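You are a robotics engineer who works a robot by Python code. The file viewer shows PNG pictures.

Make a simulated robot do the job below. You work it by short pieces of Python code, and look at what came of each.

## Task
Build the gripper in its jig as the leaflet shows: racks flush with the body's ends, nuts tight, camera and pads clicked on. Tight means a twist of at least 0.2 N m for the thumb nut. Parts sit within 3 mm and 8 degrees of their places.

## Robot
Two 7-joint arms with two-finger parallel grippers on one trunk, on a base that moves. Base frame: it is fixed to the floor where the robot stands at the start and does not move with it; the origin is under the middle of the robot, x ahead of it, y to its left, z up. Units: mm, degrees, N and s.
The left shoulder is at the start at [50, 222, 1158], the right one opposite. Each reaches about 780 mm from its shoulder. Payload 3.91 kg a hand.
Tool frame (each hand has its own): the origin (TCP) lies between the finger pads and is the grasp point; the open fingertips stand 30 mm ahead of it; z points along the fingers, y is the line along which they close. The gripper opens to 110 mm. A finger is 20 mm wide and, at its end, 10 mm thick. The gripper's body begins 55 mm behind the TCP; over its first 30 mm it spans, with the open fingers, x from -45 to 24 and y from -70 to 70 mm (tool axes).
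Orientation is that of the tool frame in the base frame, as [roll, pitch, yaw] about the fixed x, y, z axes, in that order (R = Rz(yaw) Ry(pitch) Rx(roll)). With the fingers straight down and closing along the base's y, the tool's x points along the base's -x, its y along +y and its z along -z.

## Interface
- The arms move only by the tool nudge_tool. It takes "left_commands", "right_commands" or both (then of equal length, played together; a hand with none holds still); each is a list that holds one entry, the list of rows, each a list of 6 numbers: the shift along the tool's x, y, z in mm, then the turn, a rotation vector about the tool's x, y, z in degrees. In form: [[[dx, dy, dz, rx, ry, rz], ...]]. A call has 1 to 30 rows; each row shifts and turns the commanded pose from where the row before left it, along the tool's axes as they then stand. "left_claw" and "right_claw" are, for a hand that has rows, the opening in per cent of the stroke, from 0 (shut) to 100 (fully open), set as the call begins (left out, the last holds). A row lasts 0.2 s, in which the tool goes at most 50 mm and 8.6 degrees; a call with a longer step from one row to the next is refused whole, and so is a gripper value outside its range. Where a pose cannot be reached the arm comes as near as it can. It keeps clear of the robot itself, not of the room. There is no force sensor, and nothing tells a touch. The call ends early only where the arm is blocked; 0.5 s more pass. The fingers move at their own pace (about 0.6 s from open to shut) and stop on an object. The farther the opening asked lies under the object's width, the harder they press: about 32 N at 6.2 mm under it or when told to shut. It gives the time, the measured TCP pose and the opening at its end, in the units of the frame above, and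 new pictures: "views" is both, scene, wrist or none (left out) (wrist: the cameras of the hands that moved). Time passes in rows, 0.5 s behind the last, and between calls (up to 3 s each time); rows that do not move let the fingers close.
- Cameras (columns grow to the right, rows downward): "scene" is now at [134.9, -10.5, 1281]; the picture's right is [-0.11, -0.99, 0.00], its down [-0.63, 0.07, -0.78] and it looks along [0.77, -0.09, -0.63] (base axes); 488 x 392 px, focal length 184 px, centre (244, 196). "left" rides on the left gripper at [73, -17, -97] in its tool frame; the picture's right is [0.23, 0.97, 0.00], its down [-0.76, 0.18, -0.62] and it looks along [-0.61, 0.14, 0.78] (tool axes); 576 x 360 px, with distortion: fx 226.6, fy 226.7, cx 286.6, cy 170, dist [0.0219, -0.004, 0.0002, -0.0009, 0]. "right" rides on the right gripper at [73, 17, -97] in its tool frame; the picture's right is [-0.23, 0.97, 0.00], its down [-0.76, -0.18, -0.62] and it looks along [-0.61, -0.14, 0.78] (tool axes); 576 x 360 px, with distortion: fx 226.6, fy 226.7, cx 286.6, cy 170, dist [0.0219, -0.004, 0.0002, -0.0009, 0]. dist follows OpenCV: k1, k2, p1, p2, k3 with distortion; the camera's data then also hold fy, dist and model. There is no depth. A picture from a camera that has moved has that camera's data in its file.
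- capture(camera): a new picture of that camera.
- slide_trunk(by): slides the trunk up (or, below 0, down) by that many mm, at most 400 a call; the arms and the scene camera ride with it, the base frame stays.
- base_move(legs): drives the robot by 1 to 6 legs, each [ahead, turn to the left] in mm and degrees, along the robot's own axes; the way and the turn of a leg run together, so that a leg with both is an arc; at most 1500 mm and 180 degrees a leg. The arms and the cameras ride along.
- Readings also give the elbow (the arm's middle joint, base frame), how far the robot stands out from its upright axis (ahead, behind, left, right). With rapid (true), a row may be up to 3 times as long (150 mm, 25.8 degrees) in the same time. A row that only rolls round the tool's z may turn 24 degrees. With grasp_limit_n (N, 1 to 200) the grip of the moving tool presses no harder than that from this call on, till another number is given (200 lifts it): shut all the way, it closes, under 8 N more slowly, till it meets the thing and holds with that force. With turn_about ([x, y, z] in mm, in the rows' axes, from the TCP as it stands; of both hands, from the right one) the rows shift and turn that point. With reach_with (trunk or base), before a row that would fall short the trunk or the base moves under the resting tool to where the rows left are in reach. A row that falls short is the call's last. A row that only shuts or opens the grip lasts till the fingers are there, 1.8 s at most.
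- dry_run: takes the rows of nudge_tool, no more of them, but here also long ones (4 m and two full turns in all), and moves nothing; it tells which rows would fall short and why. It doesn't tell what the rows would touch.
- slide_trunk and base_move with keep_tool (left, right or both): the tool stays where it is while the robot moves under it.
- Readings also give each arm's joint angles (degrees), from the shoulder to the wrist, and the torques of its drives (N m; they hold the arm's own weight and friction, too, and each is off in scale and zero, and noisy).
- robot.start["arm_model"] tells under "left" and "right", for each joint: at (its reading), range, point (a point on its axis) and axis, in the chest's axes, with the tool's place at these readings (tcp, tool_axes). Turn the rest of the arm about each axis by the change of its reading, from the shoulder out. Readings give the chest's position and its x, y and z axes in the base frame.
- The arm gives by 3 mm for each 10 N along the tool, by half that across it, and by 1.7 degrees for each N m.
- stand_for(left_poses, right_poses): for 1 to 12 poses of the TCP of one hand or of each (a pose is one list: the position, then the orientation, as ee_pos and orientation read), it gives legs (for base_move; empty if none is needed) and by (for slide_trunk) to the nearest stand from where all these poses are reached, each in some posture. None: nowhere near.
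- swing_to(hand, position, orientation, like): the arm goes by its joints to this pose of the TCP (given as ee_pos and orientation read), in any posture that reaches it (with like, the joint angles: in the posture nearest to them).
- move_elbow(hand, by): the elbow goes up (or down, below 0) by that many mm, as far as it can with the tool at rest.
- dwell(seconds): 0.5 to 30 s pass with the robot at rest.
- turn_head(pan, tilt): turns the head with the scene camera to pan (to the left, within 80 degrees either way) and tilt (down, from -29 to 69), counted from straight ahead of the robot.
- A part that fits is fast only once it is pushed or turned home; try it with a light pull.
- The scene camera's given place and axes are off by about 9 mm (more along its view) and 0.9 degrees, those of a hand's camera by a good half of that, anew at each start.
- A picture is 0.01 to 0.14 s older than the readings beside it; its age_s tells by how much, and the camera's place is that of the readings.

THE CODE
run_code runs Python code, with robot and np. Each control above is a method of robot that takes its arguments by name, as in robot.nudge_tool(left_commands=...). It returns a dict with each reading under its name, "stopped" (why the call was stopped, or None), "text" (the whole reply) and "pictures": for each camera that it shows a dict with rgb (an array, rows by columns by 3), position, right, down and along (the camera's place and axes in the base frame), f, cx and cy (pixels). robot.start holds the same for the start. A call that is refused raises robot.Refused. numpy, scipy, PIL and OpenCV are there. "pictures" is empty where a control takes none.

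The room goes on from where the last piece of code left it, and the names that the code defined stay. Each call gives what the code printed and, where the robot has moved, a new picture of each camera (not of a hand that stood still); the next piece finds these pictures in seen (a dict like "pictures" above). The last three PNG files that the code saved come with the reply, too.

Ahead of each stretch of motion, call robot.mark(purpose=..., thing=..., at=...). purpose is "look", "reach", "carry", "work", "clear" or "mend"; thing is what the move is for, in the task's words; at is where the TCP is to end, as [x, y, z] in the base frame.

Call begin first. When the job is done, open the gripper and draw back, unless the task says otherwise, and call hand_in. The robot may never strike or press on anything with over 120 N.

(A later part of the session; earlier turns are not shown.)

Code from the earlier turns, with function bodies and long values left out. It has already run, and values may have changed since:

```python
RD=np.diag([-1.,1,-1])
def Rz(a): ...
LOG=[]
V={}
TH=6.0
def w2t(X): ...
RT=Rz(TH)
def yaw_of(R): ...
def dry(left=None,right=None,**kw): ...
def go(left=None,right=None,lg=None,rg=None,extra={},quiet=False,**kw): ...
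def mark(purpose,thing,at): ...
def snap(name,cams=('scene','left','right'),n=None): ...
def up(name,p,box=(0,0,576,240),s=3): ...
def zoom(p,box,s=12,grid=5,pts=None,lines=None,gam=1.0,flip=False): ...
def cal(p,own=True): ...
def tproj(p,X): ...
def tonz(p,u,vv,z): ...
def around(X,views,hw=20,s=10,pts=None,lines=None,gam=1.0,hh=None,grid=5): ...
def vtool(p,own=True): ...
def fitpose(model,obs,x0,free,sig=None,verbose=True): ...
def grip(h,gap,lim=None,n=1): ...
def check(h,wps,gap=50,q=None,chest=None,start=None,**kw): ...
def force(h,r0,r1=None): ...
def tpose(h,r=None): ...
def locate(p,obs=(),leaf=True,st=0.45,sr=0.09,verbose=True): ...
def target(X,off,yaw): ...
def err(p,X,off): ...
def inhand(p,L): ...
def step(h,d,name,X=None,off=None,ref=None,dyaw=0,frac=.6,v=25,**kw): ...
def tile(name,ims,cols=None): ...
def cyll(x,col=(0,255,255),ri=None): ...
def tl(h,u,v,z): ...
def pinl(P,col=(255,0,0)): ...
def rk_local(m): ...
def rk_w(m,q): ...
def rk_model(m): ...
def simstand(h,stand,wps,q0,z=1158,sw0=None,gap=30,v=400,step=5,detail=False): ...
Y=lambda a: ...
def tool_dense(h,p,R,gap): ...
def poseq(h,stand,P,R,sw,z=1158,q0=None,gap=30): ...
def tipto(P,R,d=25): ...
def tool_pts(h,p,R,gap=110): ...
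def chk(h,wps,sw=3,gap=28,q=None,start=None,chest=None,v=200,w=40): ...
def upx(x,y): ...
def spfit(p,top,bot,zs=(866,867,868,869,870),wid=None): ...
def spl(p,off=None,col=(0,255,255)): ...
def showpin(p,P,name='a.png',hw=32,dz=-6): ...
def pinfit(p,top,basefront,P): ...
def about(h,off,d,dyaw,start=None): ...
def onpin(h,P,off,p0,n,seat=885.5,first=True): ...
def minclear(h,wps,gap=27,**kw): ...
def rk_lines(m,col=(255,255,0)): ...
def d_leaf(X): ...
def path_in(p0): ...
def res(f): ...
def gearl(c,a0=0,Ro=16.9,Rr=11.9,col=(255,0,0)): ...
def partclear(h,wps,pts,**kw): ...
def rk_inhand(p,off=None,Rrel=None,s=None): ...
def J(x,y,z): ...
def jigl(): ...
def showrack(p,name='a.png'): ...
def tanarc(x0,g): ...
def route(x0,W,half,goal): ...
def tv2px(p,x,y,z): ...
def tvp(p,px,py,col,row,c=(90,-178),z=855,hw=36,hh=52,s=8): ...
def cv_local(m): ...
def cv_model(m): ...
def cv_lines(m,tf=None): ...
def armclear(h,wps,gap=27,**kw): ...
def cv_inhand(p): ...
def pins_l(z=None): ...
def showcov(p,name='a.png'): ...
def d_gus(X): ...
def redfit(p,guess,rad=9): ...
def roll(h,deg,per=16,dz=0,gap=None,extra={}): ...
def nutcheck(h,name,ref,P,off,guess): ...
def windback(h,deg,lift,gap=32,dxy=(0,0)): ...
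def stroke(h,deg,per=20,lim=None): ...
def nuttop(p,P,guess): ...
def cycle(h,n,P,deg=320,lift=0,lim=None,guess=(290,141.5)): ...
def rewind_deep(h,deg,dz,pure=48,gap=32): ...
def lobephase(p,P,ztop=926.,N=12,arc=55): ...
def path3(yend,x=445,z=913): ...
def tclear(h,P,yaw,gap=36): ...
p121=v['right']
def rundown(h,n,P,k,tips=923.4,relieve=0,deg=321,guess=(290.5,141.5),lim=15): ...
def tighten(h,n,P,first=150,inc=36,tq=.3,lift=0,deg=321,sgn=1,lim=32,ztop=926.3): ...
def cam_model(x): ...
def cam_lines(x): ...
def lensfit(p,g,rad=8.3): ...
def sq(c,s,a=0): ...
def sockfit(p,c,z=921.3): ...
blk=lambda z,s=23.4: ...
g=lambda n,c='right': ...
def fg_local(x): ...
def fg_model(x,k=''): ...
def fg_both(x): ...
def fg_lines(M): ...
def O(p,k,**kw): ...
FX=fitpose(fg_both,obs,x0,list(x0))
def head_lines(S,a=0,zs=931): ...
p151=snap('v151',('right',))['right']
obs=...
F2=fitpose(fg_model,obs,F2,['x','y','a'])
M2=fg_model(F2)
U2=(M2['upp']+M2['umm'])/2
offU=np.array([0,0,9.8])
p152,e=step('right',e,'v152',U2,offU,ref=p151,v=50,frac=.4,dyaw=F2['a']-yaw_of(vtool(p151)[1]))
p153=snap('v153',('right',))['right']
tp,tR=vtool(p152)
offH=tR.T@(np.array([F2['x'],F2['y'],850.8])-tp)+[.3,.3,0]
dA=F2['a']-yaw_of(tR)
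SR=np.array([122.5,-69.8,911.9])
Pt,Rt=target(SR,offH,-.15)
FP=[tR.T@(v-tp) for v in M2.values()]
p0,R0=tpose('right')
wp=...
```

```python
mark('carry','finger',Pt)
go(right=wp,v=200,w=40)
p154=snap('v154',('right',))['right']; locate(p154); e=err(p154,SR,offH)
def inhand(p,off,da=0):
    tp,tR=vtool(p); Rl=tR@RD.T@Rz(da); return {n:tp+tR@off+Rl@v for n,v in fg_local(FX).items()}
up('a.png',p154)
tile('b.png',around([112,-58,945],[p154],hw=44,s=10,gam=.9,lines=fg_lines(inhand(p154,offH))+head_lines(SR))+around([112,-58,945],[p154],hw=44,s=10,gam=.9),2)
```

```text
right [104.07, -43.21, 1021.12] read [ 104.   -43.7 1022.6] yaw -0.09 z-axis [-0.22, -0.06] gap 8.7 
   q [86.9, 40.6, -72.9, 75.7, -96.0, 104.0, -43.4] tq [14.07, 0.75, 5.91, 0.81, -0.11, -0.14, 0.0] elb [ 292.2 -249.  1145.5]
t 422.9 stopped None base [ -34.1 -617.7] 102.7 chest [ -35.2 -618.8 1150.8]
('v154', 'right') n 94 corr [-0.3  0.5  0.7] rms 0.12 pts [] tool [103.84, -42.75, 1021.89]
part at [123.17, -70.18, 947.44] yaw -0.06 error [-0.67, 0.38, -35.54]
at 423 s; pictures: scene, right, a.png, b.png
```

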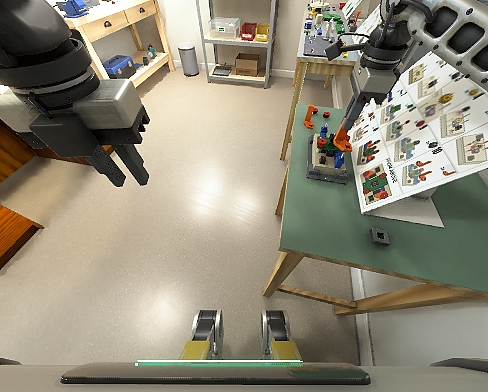

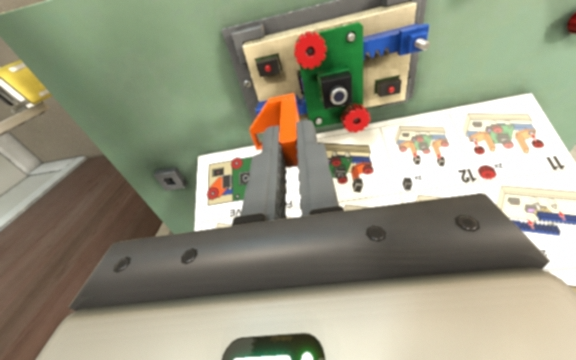

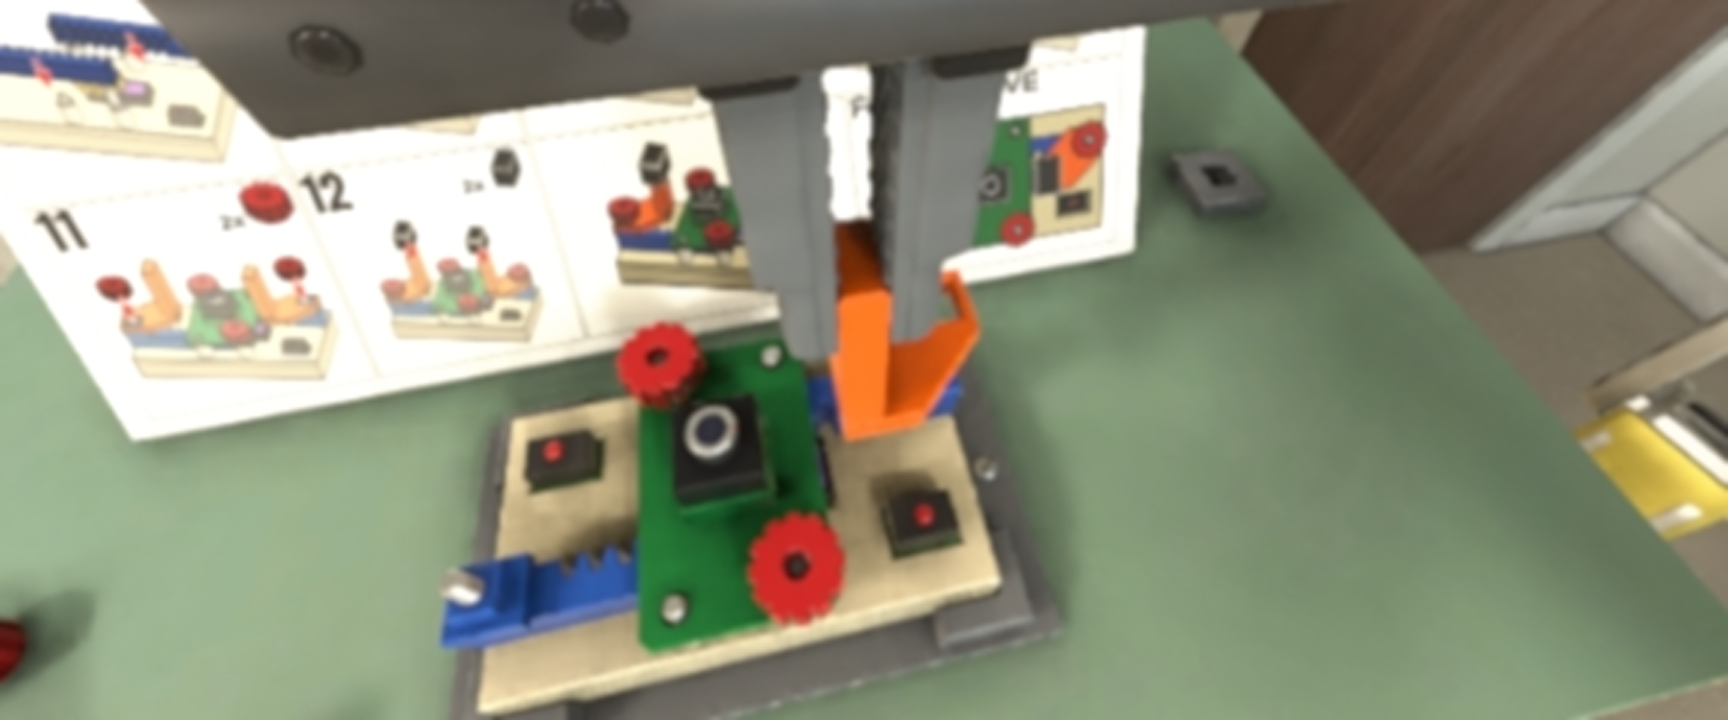

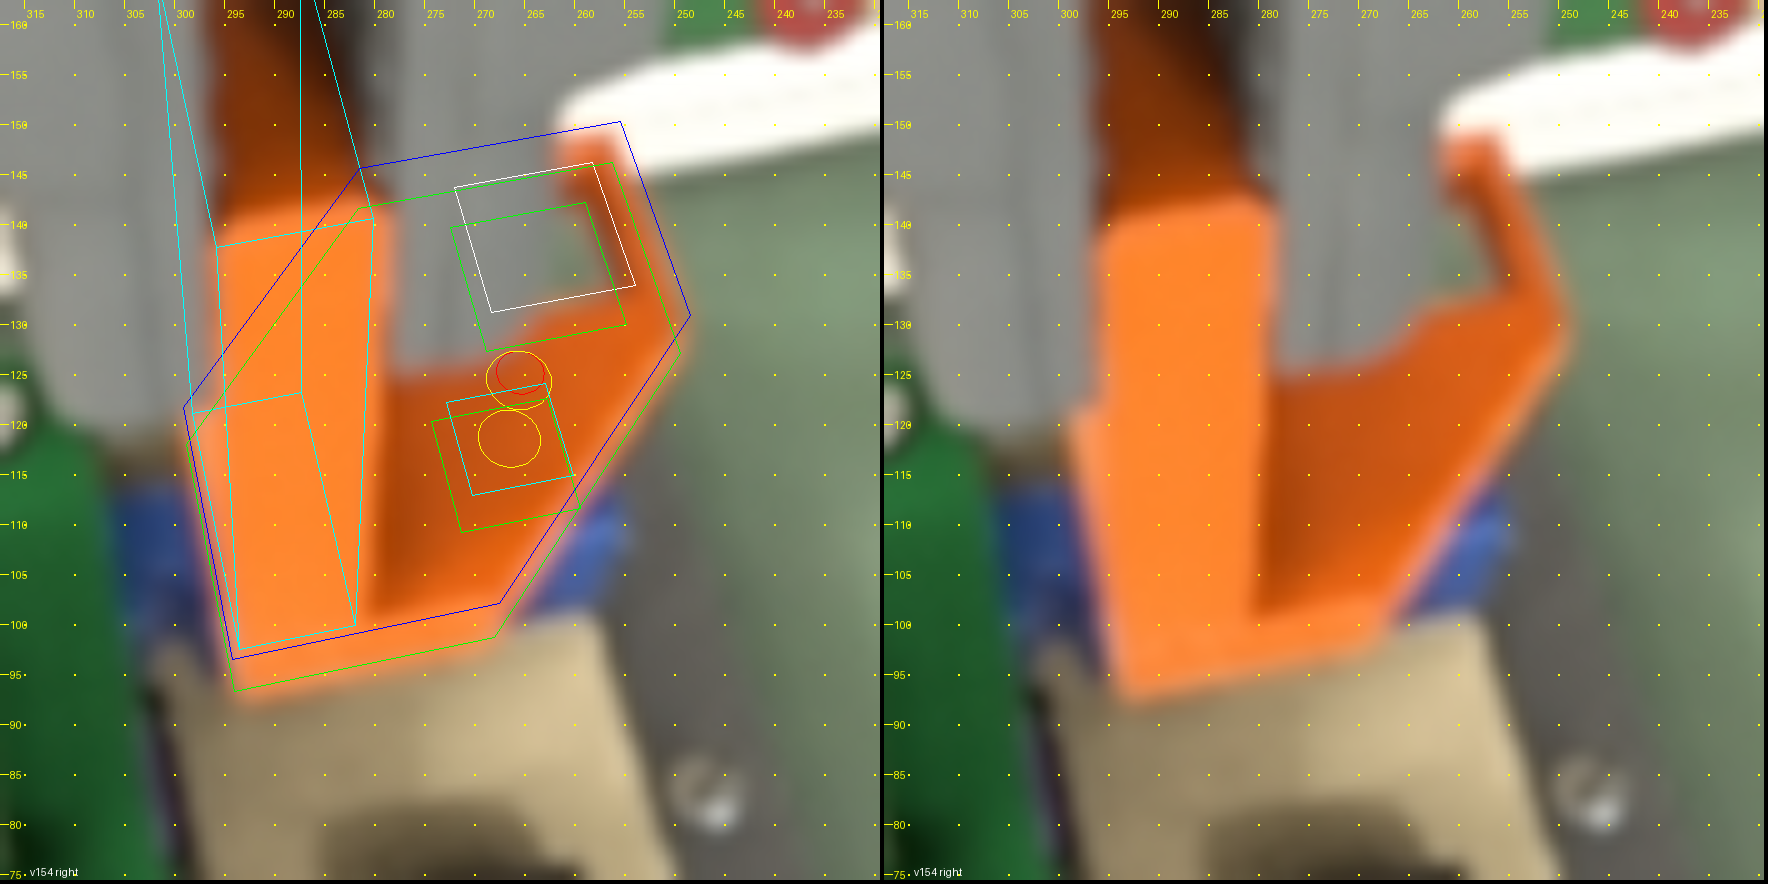

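```python
p155,e=step('right',e+[0,0,7.3],'v155',SR,offH,ref=p154,v=45,frac=.3)
tile('b.png',around([112,-58,920],[p155],hw=44,s=10,gam=.9,lines=fg_lines(inhand(p155,offH))+head_lines(SR))+around([112,-58,920],[p155],hw=44,s=10,gam=.9),2)
```

```text
right [103.45, -43.1, 994.64] read [102.8 -43.5 994.8] yaw 0.04 z-axis [-0.3, -0.22] gap 8.7 
   q [84.0, 41.1, -73.6, 76.7, -97.2, 101.0, -43.2] tq [14.37, 0.96, 5.73, 0.85, 0.0, -0.14, 0.01] elb [ 296.5 -254.7 1131.6]
t 424.2 stopped None base [ -34.1 -617.7] 102.7 chest [ -35.1 -618.9 1150.8]
('v155', 'right') n 75 corr [-0.1  0.   0.1] rms 0.13 pts [] tool [103.37, -43.12, 994.75]
part at [122.62, -70.55, 920.28] yaw -0.00 error [-0.12, 0.75, -8.38]
force ([0.2, 0.4, -0.1], 0.01)
at 424 s; pictures: scene, right, b.png
```

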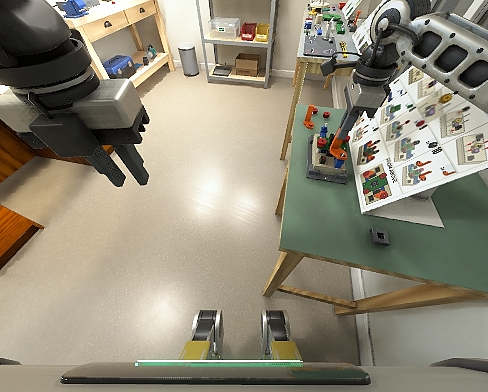

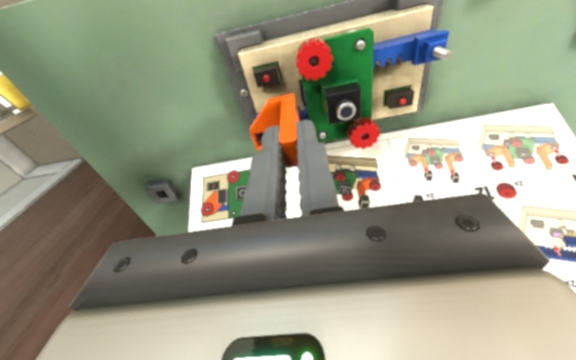

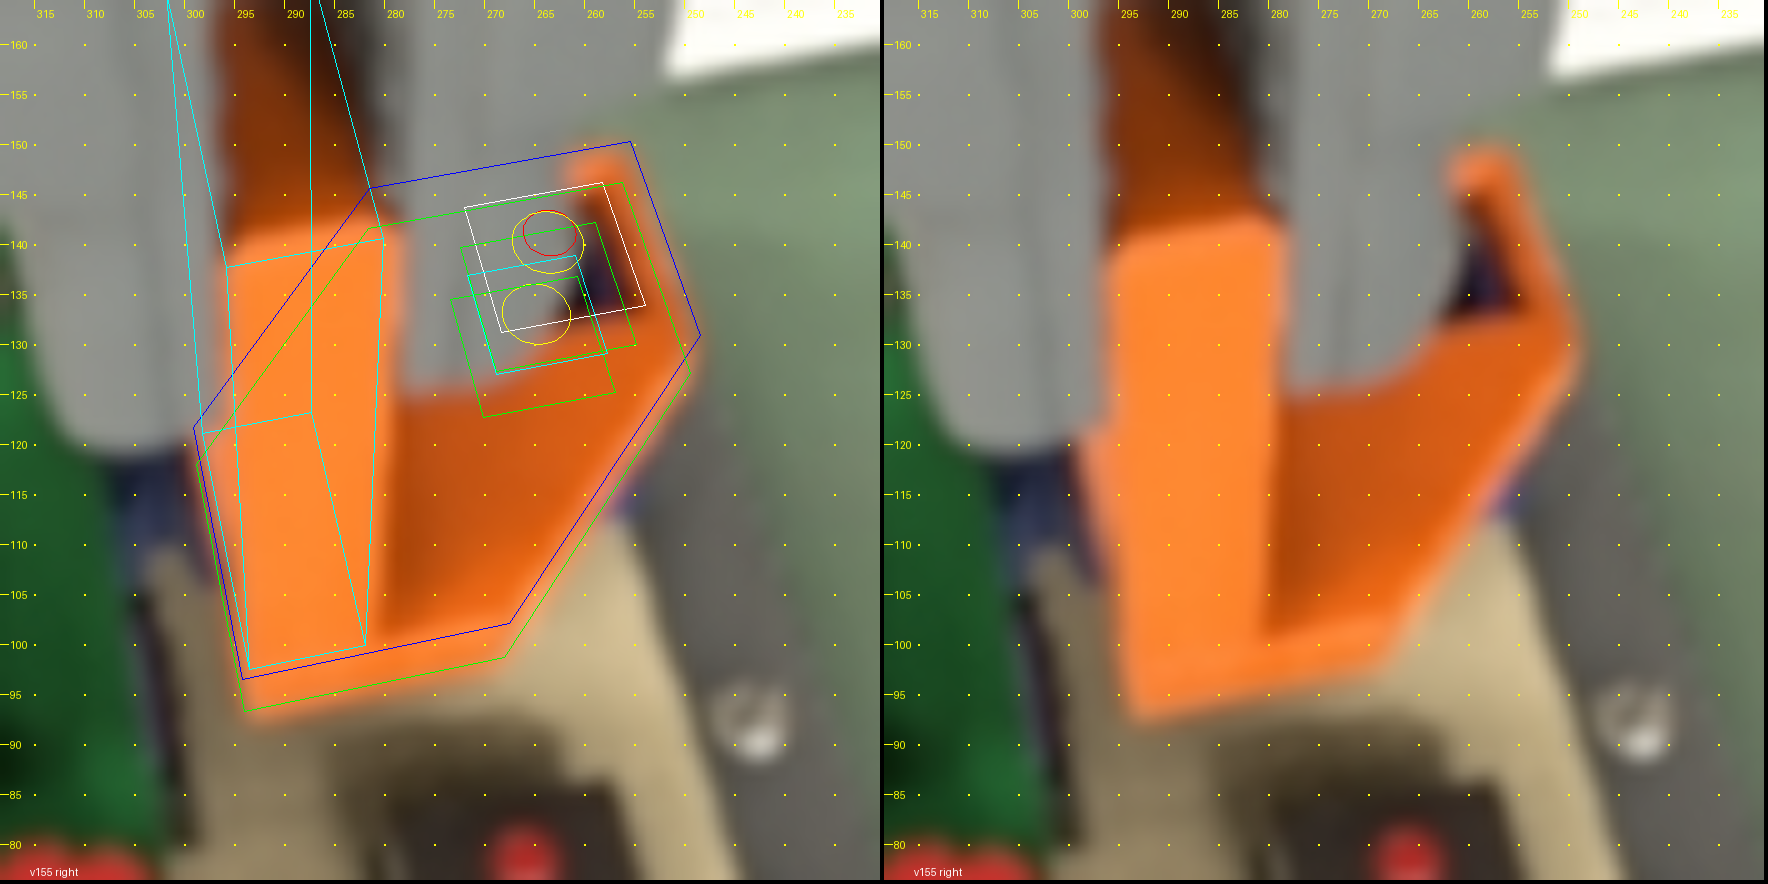

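```python
p156,e=step('right',[e[0],e[1],-6],'v156',SR,offH,ref=p155,v=20,frac=.15)
tile('b.png',around([112,-58,920],[p156],hw=44,s=10,gam=.9,lines=fg_lines(inhand(p156,offH))+head_lines(SR))+around([112,-58,920],[p156],hw=44,s=10,gam=.9),2)
```

```text
right [101.86, -42.55, 987.93] read [102.  -43.2 988.8] yaw 0.01 z-axis [-0.17, -0.13] gap 8.7 
   q [83.4, 40.8, -73.9, 76.4, -97.5, 100.3, -43.3] tq [14.18, 0.84, 5.83, 0.98, -0.03, -0.1, 0.03] elb [ 293.9 -251.7 1131.6]
t 425.1 stopped None base [ -34.1 -617.7] 102.7 chest [ -35.1 -618.9 1150.8]
('v156', 'right') n 70 corr [-0.1  0.6  0.7] rms 0.16 pts [] tool [101.86, -41.92, 988.65]
part at [121.27, -69.29, 914.19] yaw 0.01 error [1.23, -0.51, -2.29]
force ([-0.1, 0.1, -0.1], 0.02)
at 425 s; pictures: scene, right, b.png
```

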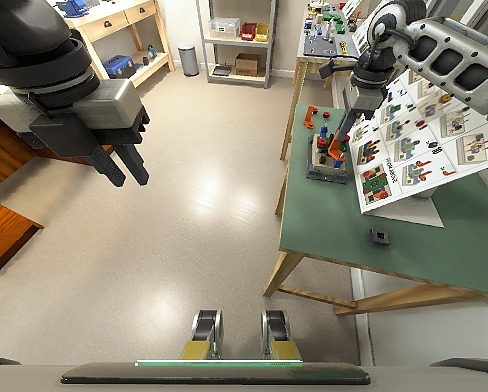

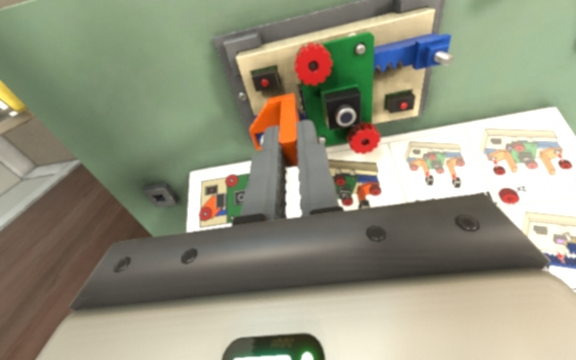

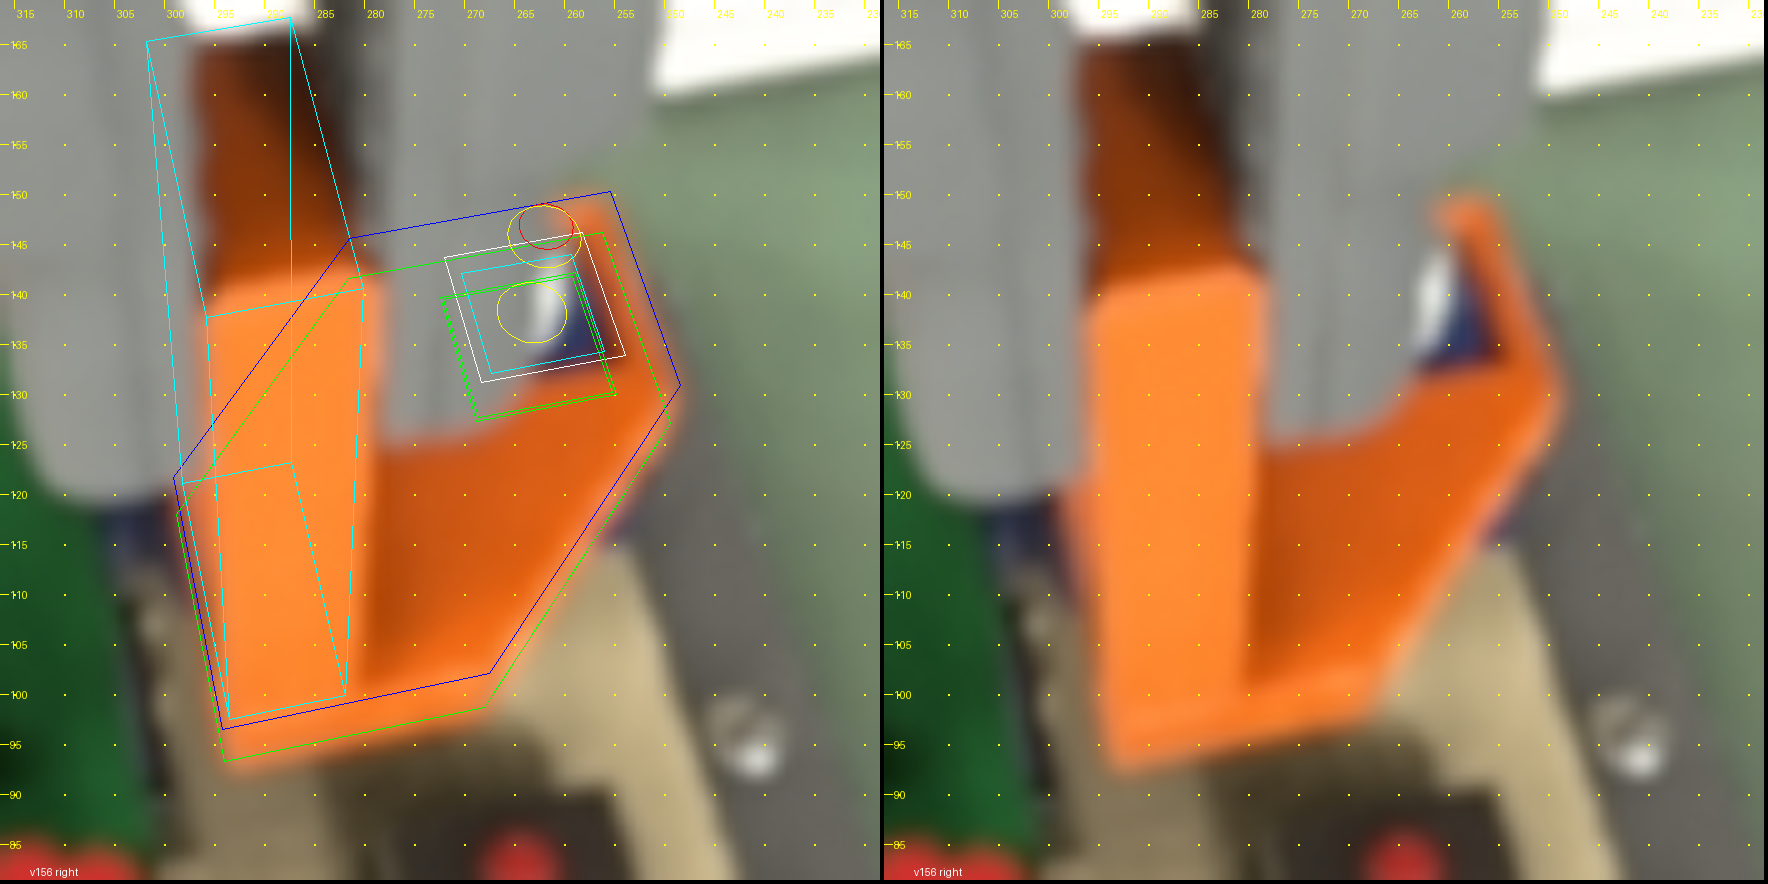

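```python
p157,e=step('right',[.6,-.3,-3.6],'v157',SR,offH,ref=p155,v=20,frac=.3)
tile('b.png',around([112,-58,920],[p157],hw=44,s=10,gam=.9,lines=fg_lines(inhand(p157,offH))+head_lines(SR))+around([112,-58,920],[p157],hw=44,s=10,gam=.9),2)
```

```text
right [102.77, -41.95, 986.61] read [104.2 -42.8 986.8] yaw -0.00 z-axis [-0.08, -0.19] gap 8.7 
   q [83.3, 40.8, -73.9, 76.2, -97.6, 100.3, -43.5] tq [12.6, 0.09, 4.8, 0.28, 0.03, -0.09, 0.03] elb [ 293.9 -251.7 1131.6]
t 426.0 stopped None base [ -34.1 -617.7] 102.7 chest [ -35.2 -619.2 1150.8]
('v157', 'right') n 58 corr [-0.   0.   0.6] rms 0.15 pts [] tool [102.88, -41.78, 987.3]
part at [122.44, -69.2, 912.91] yaw 0.06 error [0.06, -0.6, -1.01]
force ([0.0, 0.2, 3.5], 0.02)
at 426 s; pictures: scene, b.png
```

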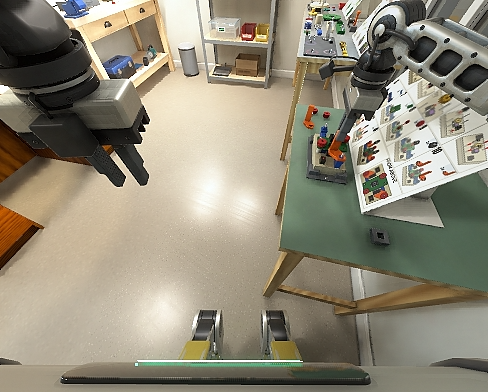

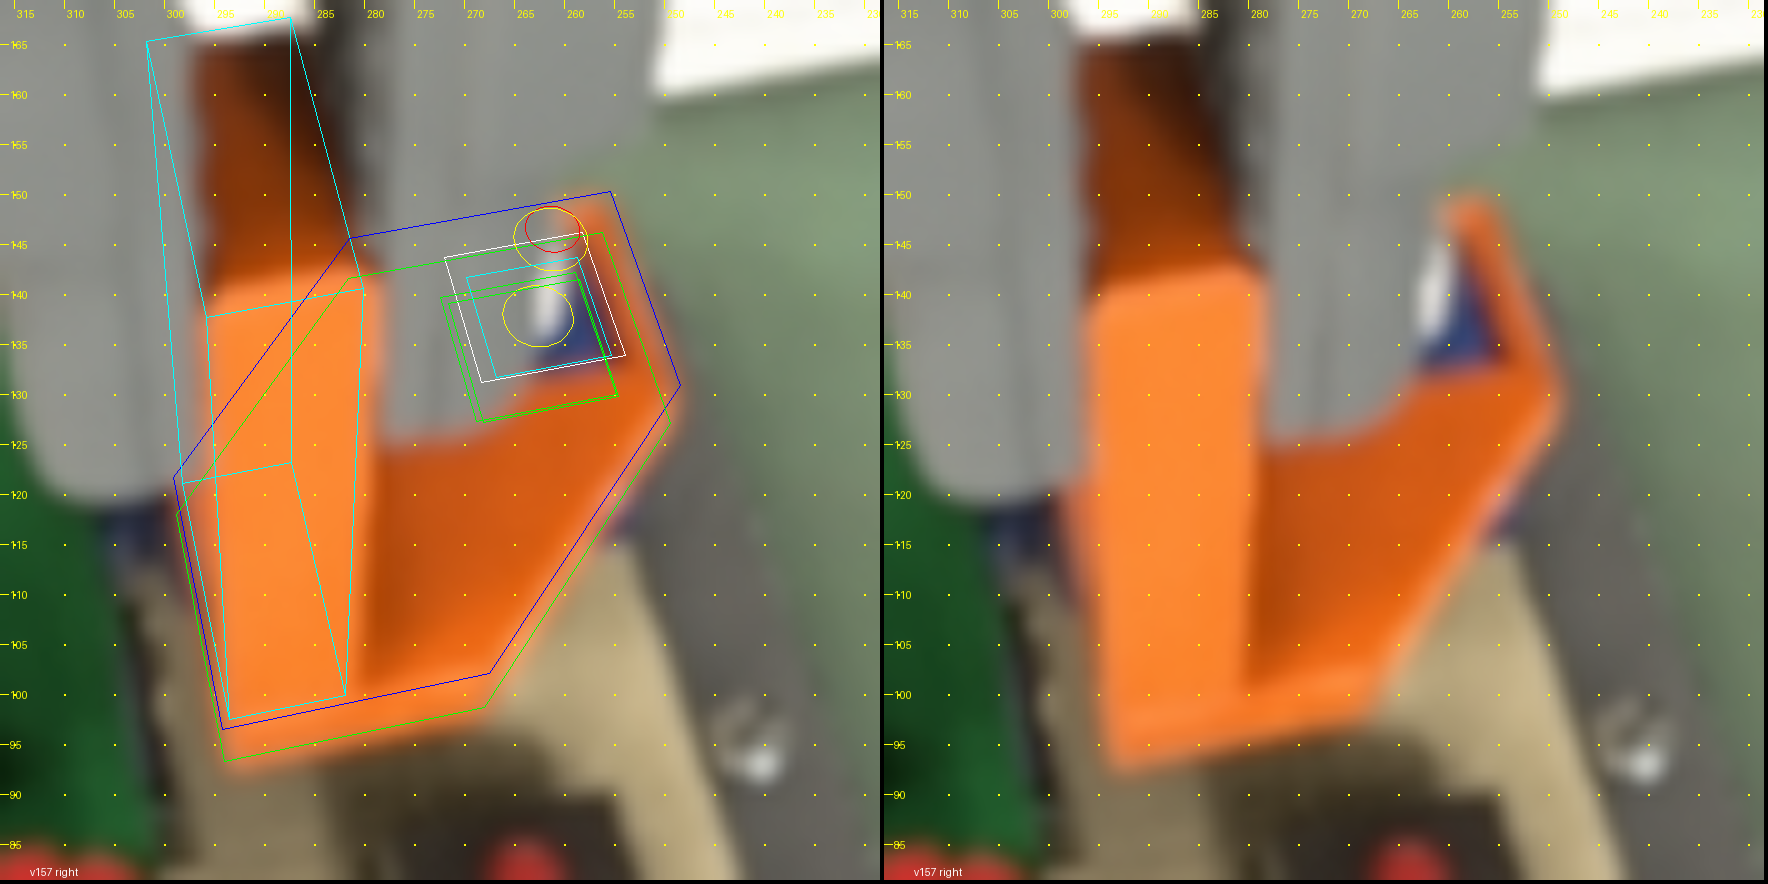

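```python
last=None
for l in LOG:
    b=l['robot x, y, heading']; t=np.r_[w2t([b[0],b[1],0])[:2],b[2]-TH]
    if last is None or np.abs(t-last).max()>2: print(l['time_s'],np.round(t,1),l['stopped']); last=t
```

```text
5.0 [-555.4  123.5   -6.2] None
8.9 [-202.4   -0.5    0.1] None
41.1 [-234.4  117.1   89.5] stopped in leg 2: the robot was blocked (the scanner: something stands in the base's way); the commanded pose is now the measured one
60.4 [-205.8  524.9  -78.9] None
88.8 [-389.9 -218.   -70. ] None
97.4 [-100.7 -603.6  103.3] None
150.5 [-381.9  162.2   76.8] None
158.8 [-106.1  576.6  -86.9] None
205.4 [-110.2  579.6  -94.5] None
238.1 [-434.2 -111.4  -80.3] None
247.1 [ -35.4 -618.9   98.5] None
248.0 [ -34.1 -617.7  102.7] None
at 426 s; pictures: none, as the robot has not moved
```

```python
def cands(X,n=14,vmax=215):
    out=[]
    for nm,d in V.items():
        for c,p in d.items():
            try:
                q=cal(p); o=w2t(q['position']); uv=tproj(p,X)[0]; dd=np.linalg.norm(o-X); al=(RT.T@np.array(q['along']))@(X-o)
                if al>0.55*dd and 5<uv[0]<p['rgb'].shape[1]-5 and 5<uv[1]<(380 if c=='scene' else vmax): out.append((round(dd),nm,c,np.round(uv).tolist(),np.round(o).tolist()))
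            except Exception: pass
    out.sort()
    for c in out[:n]: print(c)
    return out
c1=cands(np.array([428,134,865.])); print(); c2=cands(np.array([496,149,865.]))
tile('a.png',around([428,134,865],[V[c[1]][c[2]] for c in c1[:6]],hw=40,s=8,gam=.5),3)
tile('b.png',around([496,149,865],[V[c[1]][c[2]] for c in c2[:6]],hw=40,s=8,gam=.5),3)
```

```text
(164, 'v73', 'left', [369.0, 157.0], [371.0, 46.0, 991.0])
(164, 'v74', 'left', [369.0, 158.0], [371.0, 46.0, 991.0])
(166, 'v17', 'left', [147.0, 149.0], [381.0, 239.0, 984.0])
(166, 'v18', 'left', [145.0, 149.0], [381.0, 240.0, 983.0])
(196, 'v72', 'left', [357.0, 123.0], [375.0, 47.0, 1033.0])
(201, 'v16', 'left', [170.0, 108.0], [385.0, 240.0, 1031.0])
(397, 'v132', 'right', [47.0, 206.0], [138.0, -64.0, 1051.0])
(397, 'v134', 'right', [46.0, 207.0], [138.0, -64.0, 1051.0])
(397, 'v136', 'right', [46.0, 207.0], [138.0, -64.0, 1050.0])
(398, 'v127', 'right', [48.0, 205.0], [138.0, -63.0, 1054.0])
(398, 'v128', 'right', [48.0, 205.0], [138.0, -64.0, 1052.0])
(398, 'v130', 'right', [45.0, 206.0], [138.0, -63.0, 1052.0])
(400, 'v125', 'right', [53.0, 201.0], [139.0, -63.0, 1060.0])
(401, 'v126', 'right', [52.0, 202.0], [138.0, -63.0, 1059.0])

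(188, 'v18', 'left', [220.0, 214.0], [381.0, 240.0, 983.0])
(189, 'v17', 'left', [221.0, 214.0], [381.0, 239.0, 984.0])
(219, 'v16', 'left', [228.0, 171.0], [385.0, 240.0, 1031.0])
(231, 'v72', 'left', [330.0, 186.0], [375.0, 47.0, 1033.0])
(459, 'v125', 'right', [6.0, 211.0], [139.0, -63.0, 1060.0])
(473, 'v124', 'right', [28.0, 195.0], [140.0, -65.0, 1090.0])
(480, 'v5', 'left', [328.0, 78.0], [294.0, 105.0, 1298.0])
(512, 'v4', 'left', [299.0, 120.0], [167.0, 131.0, 1257.0])
(546, 'v3', 'left', [206.0, 153.0], [75.0, 262.0, 1194.0])
(554, 'v15', 'left', [546.0, 192.0], [49.0, 335.0, 1133.0])
(649, 'v4', 'right', [510.0, 206.0], [78.0, -263.0, 1142.0])
(675, 'v3', 'right', [517.0, 127.0], [79.0, -268.0, 1193.0])
(719, 'v4', 'scene', [200.0, 130.0], [-80.0, -11.0, 1265.0])
(719, 'v5', 'scene', [200.0, 130.0], [-80.0, -12.0, 1265.0])
at 426 s; pictures: a.png, b.png
```

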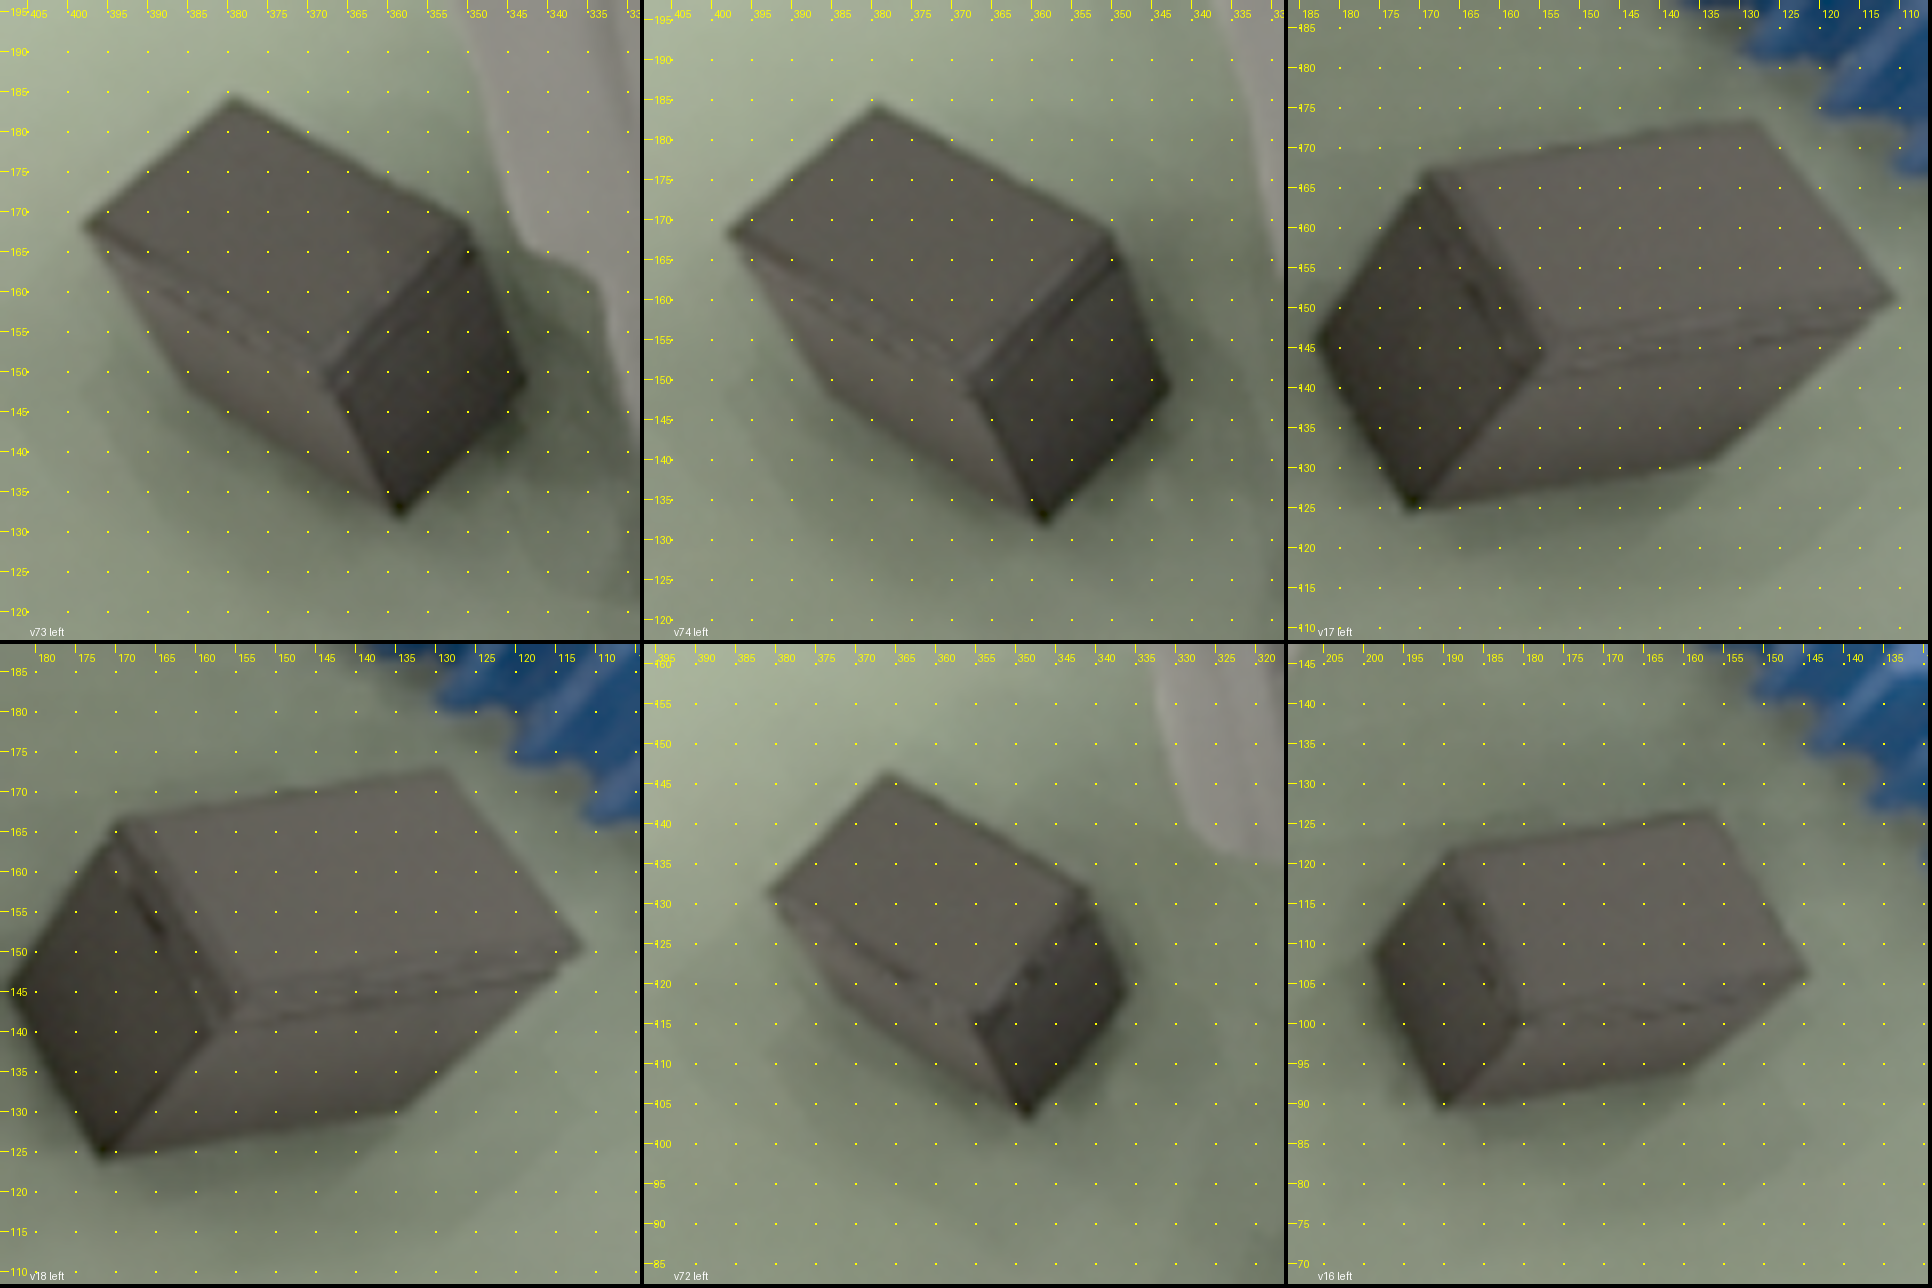

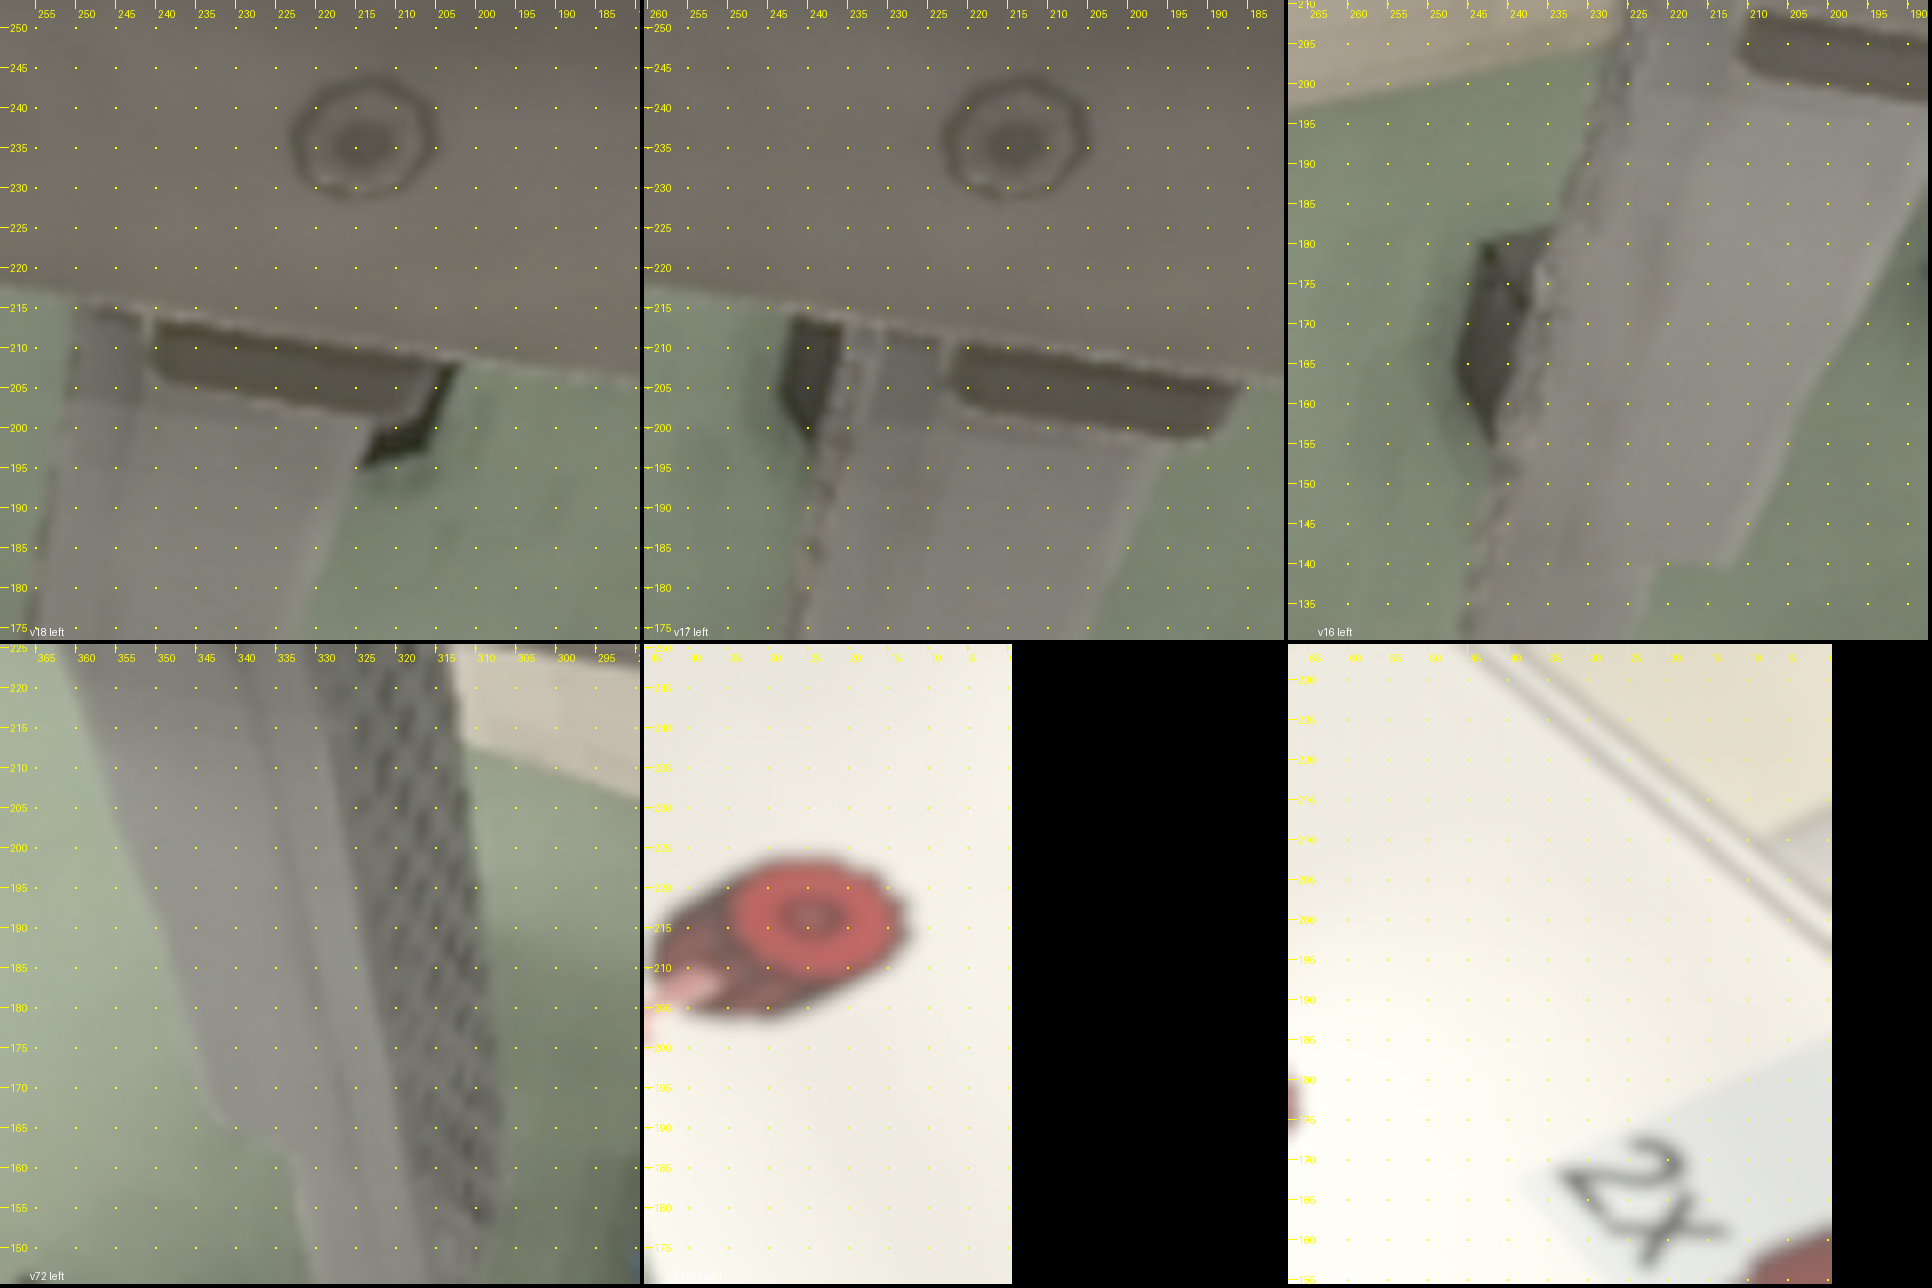

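```python
def pad_model(x):
    R=Rz(x['a']); c=np.array([x['x'],x['y'],x.get('z',850.8)]); M={}
    for nm,(i,j) in dict(pp=(1,1),pm=(1,-1),mm=(-1,-1),mp=(-1,1)).items():
        M['t'+nm]=c+R@[i*x['l']/2,j*x['w']/2,x['h']]; M['b'+nm]=c+R@[i*x['l']/2,j*x['w']/2,0]
    return M
def pad_lines(M):
    o=['pp','pm','mm','mp','pp']; return [([M[k+n] for n in o],col) for k,col in(('t',(0,255,255)),('b',(0,255,0)))]+[([M['t'+n],M['b'+n]],(255,255,0)) for n in o[:4]]
def autoobs(model,x,p,ts,bs):
    M=model(x); out=[]
    for k,ps in(('t',ts),('b',bs)):
        for uv in ps: out.append((p,min([n for n in M if n[0]==k],key=lambda n:np.linalg.norm(tproj(p,M[n])[0]-uv)),*uv))
    return out
L73,L17=g(73,'left'),g(17,'left')
T73=[(379.5,184.5),(398,168),(366.5,150),(350,168)]; T17=[(169.5,167),(128,173.5),(110.5,151),(154.5,144)]
for p,ps in((L73,T73),(L17,T17)): print([np.round(tonz(p,*uv,876)[:2],1).tolist() for uv in ps])
P_=np.array([tonz(L73,*uv,876) for uv in T73]); d=P_[1]-P_[2]
x0=dict(x=P_[:,0].mean(),y=P_[:,1].mean(),a=np.degrees(np.arctan2(d[1],d[0])),l=26,w=16,h=25)
obs=autoobs(pad_model,x0,L73,T73,[(358.3,131.7),(342.5,149),(385,148)])+autoobs(pad_model,x0,L17,T17,[(171,124.5),(182.5,146),(134,130.5)])
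PD2=fitpose(pad_model,obs,x0,list(x0))
tile('a.png',around([428,134,865],[L73,L17],hw=40,s=8,gam=.5,lines=pad_lines(pad_model(PD2)))+[zoom(p121,(500,0,576,135),s=6,gam=.5,flip=True,lines=[(tproj(p121,l),c) for l,c in pad_lines(pad_model(PD2))])],3)
tile('b.png',around([496,149,865],[g(5,'left'),g(4,'left'),g(49,'left')],hw=20,s=16,gam=.5),3)
```

```text
[[438.5, 146.7], [422.3, 148.2], [419.4, 121.6], [435.0, 120.4]]
[[438.3, 148.0], [435.1, 121.3], [418.8, 123.7], [422.2, 149.8]]
{'x': '429.13+-0.05', 'y': '134.81+-0.06', 'a': '83.18+-0.20', 'l': '26.33+-0.11', 'w': '16.28+-0.11', 'h': '24.33+-0.09'} res [-0.3 -0.5 -0.1 -0.1  1.1 -0.  -0.4  0.1 -0.7 -1.  -0.2 -1.2 -0.1 -0.5 -0.5  0.2  0.7 -0.   0.5  0.5 -0.3  0.3  0.7 -0.3  1.1 -0.4 -0.1  0.3]
at 426 s; pictures: a.png, b.png
```

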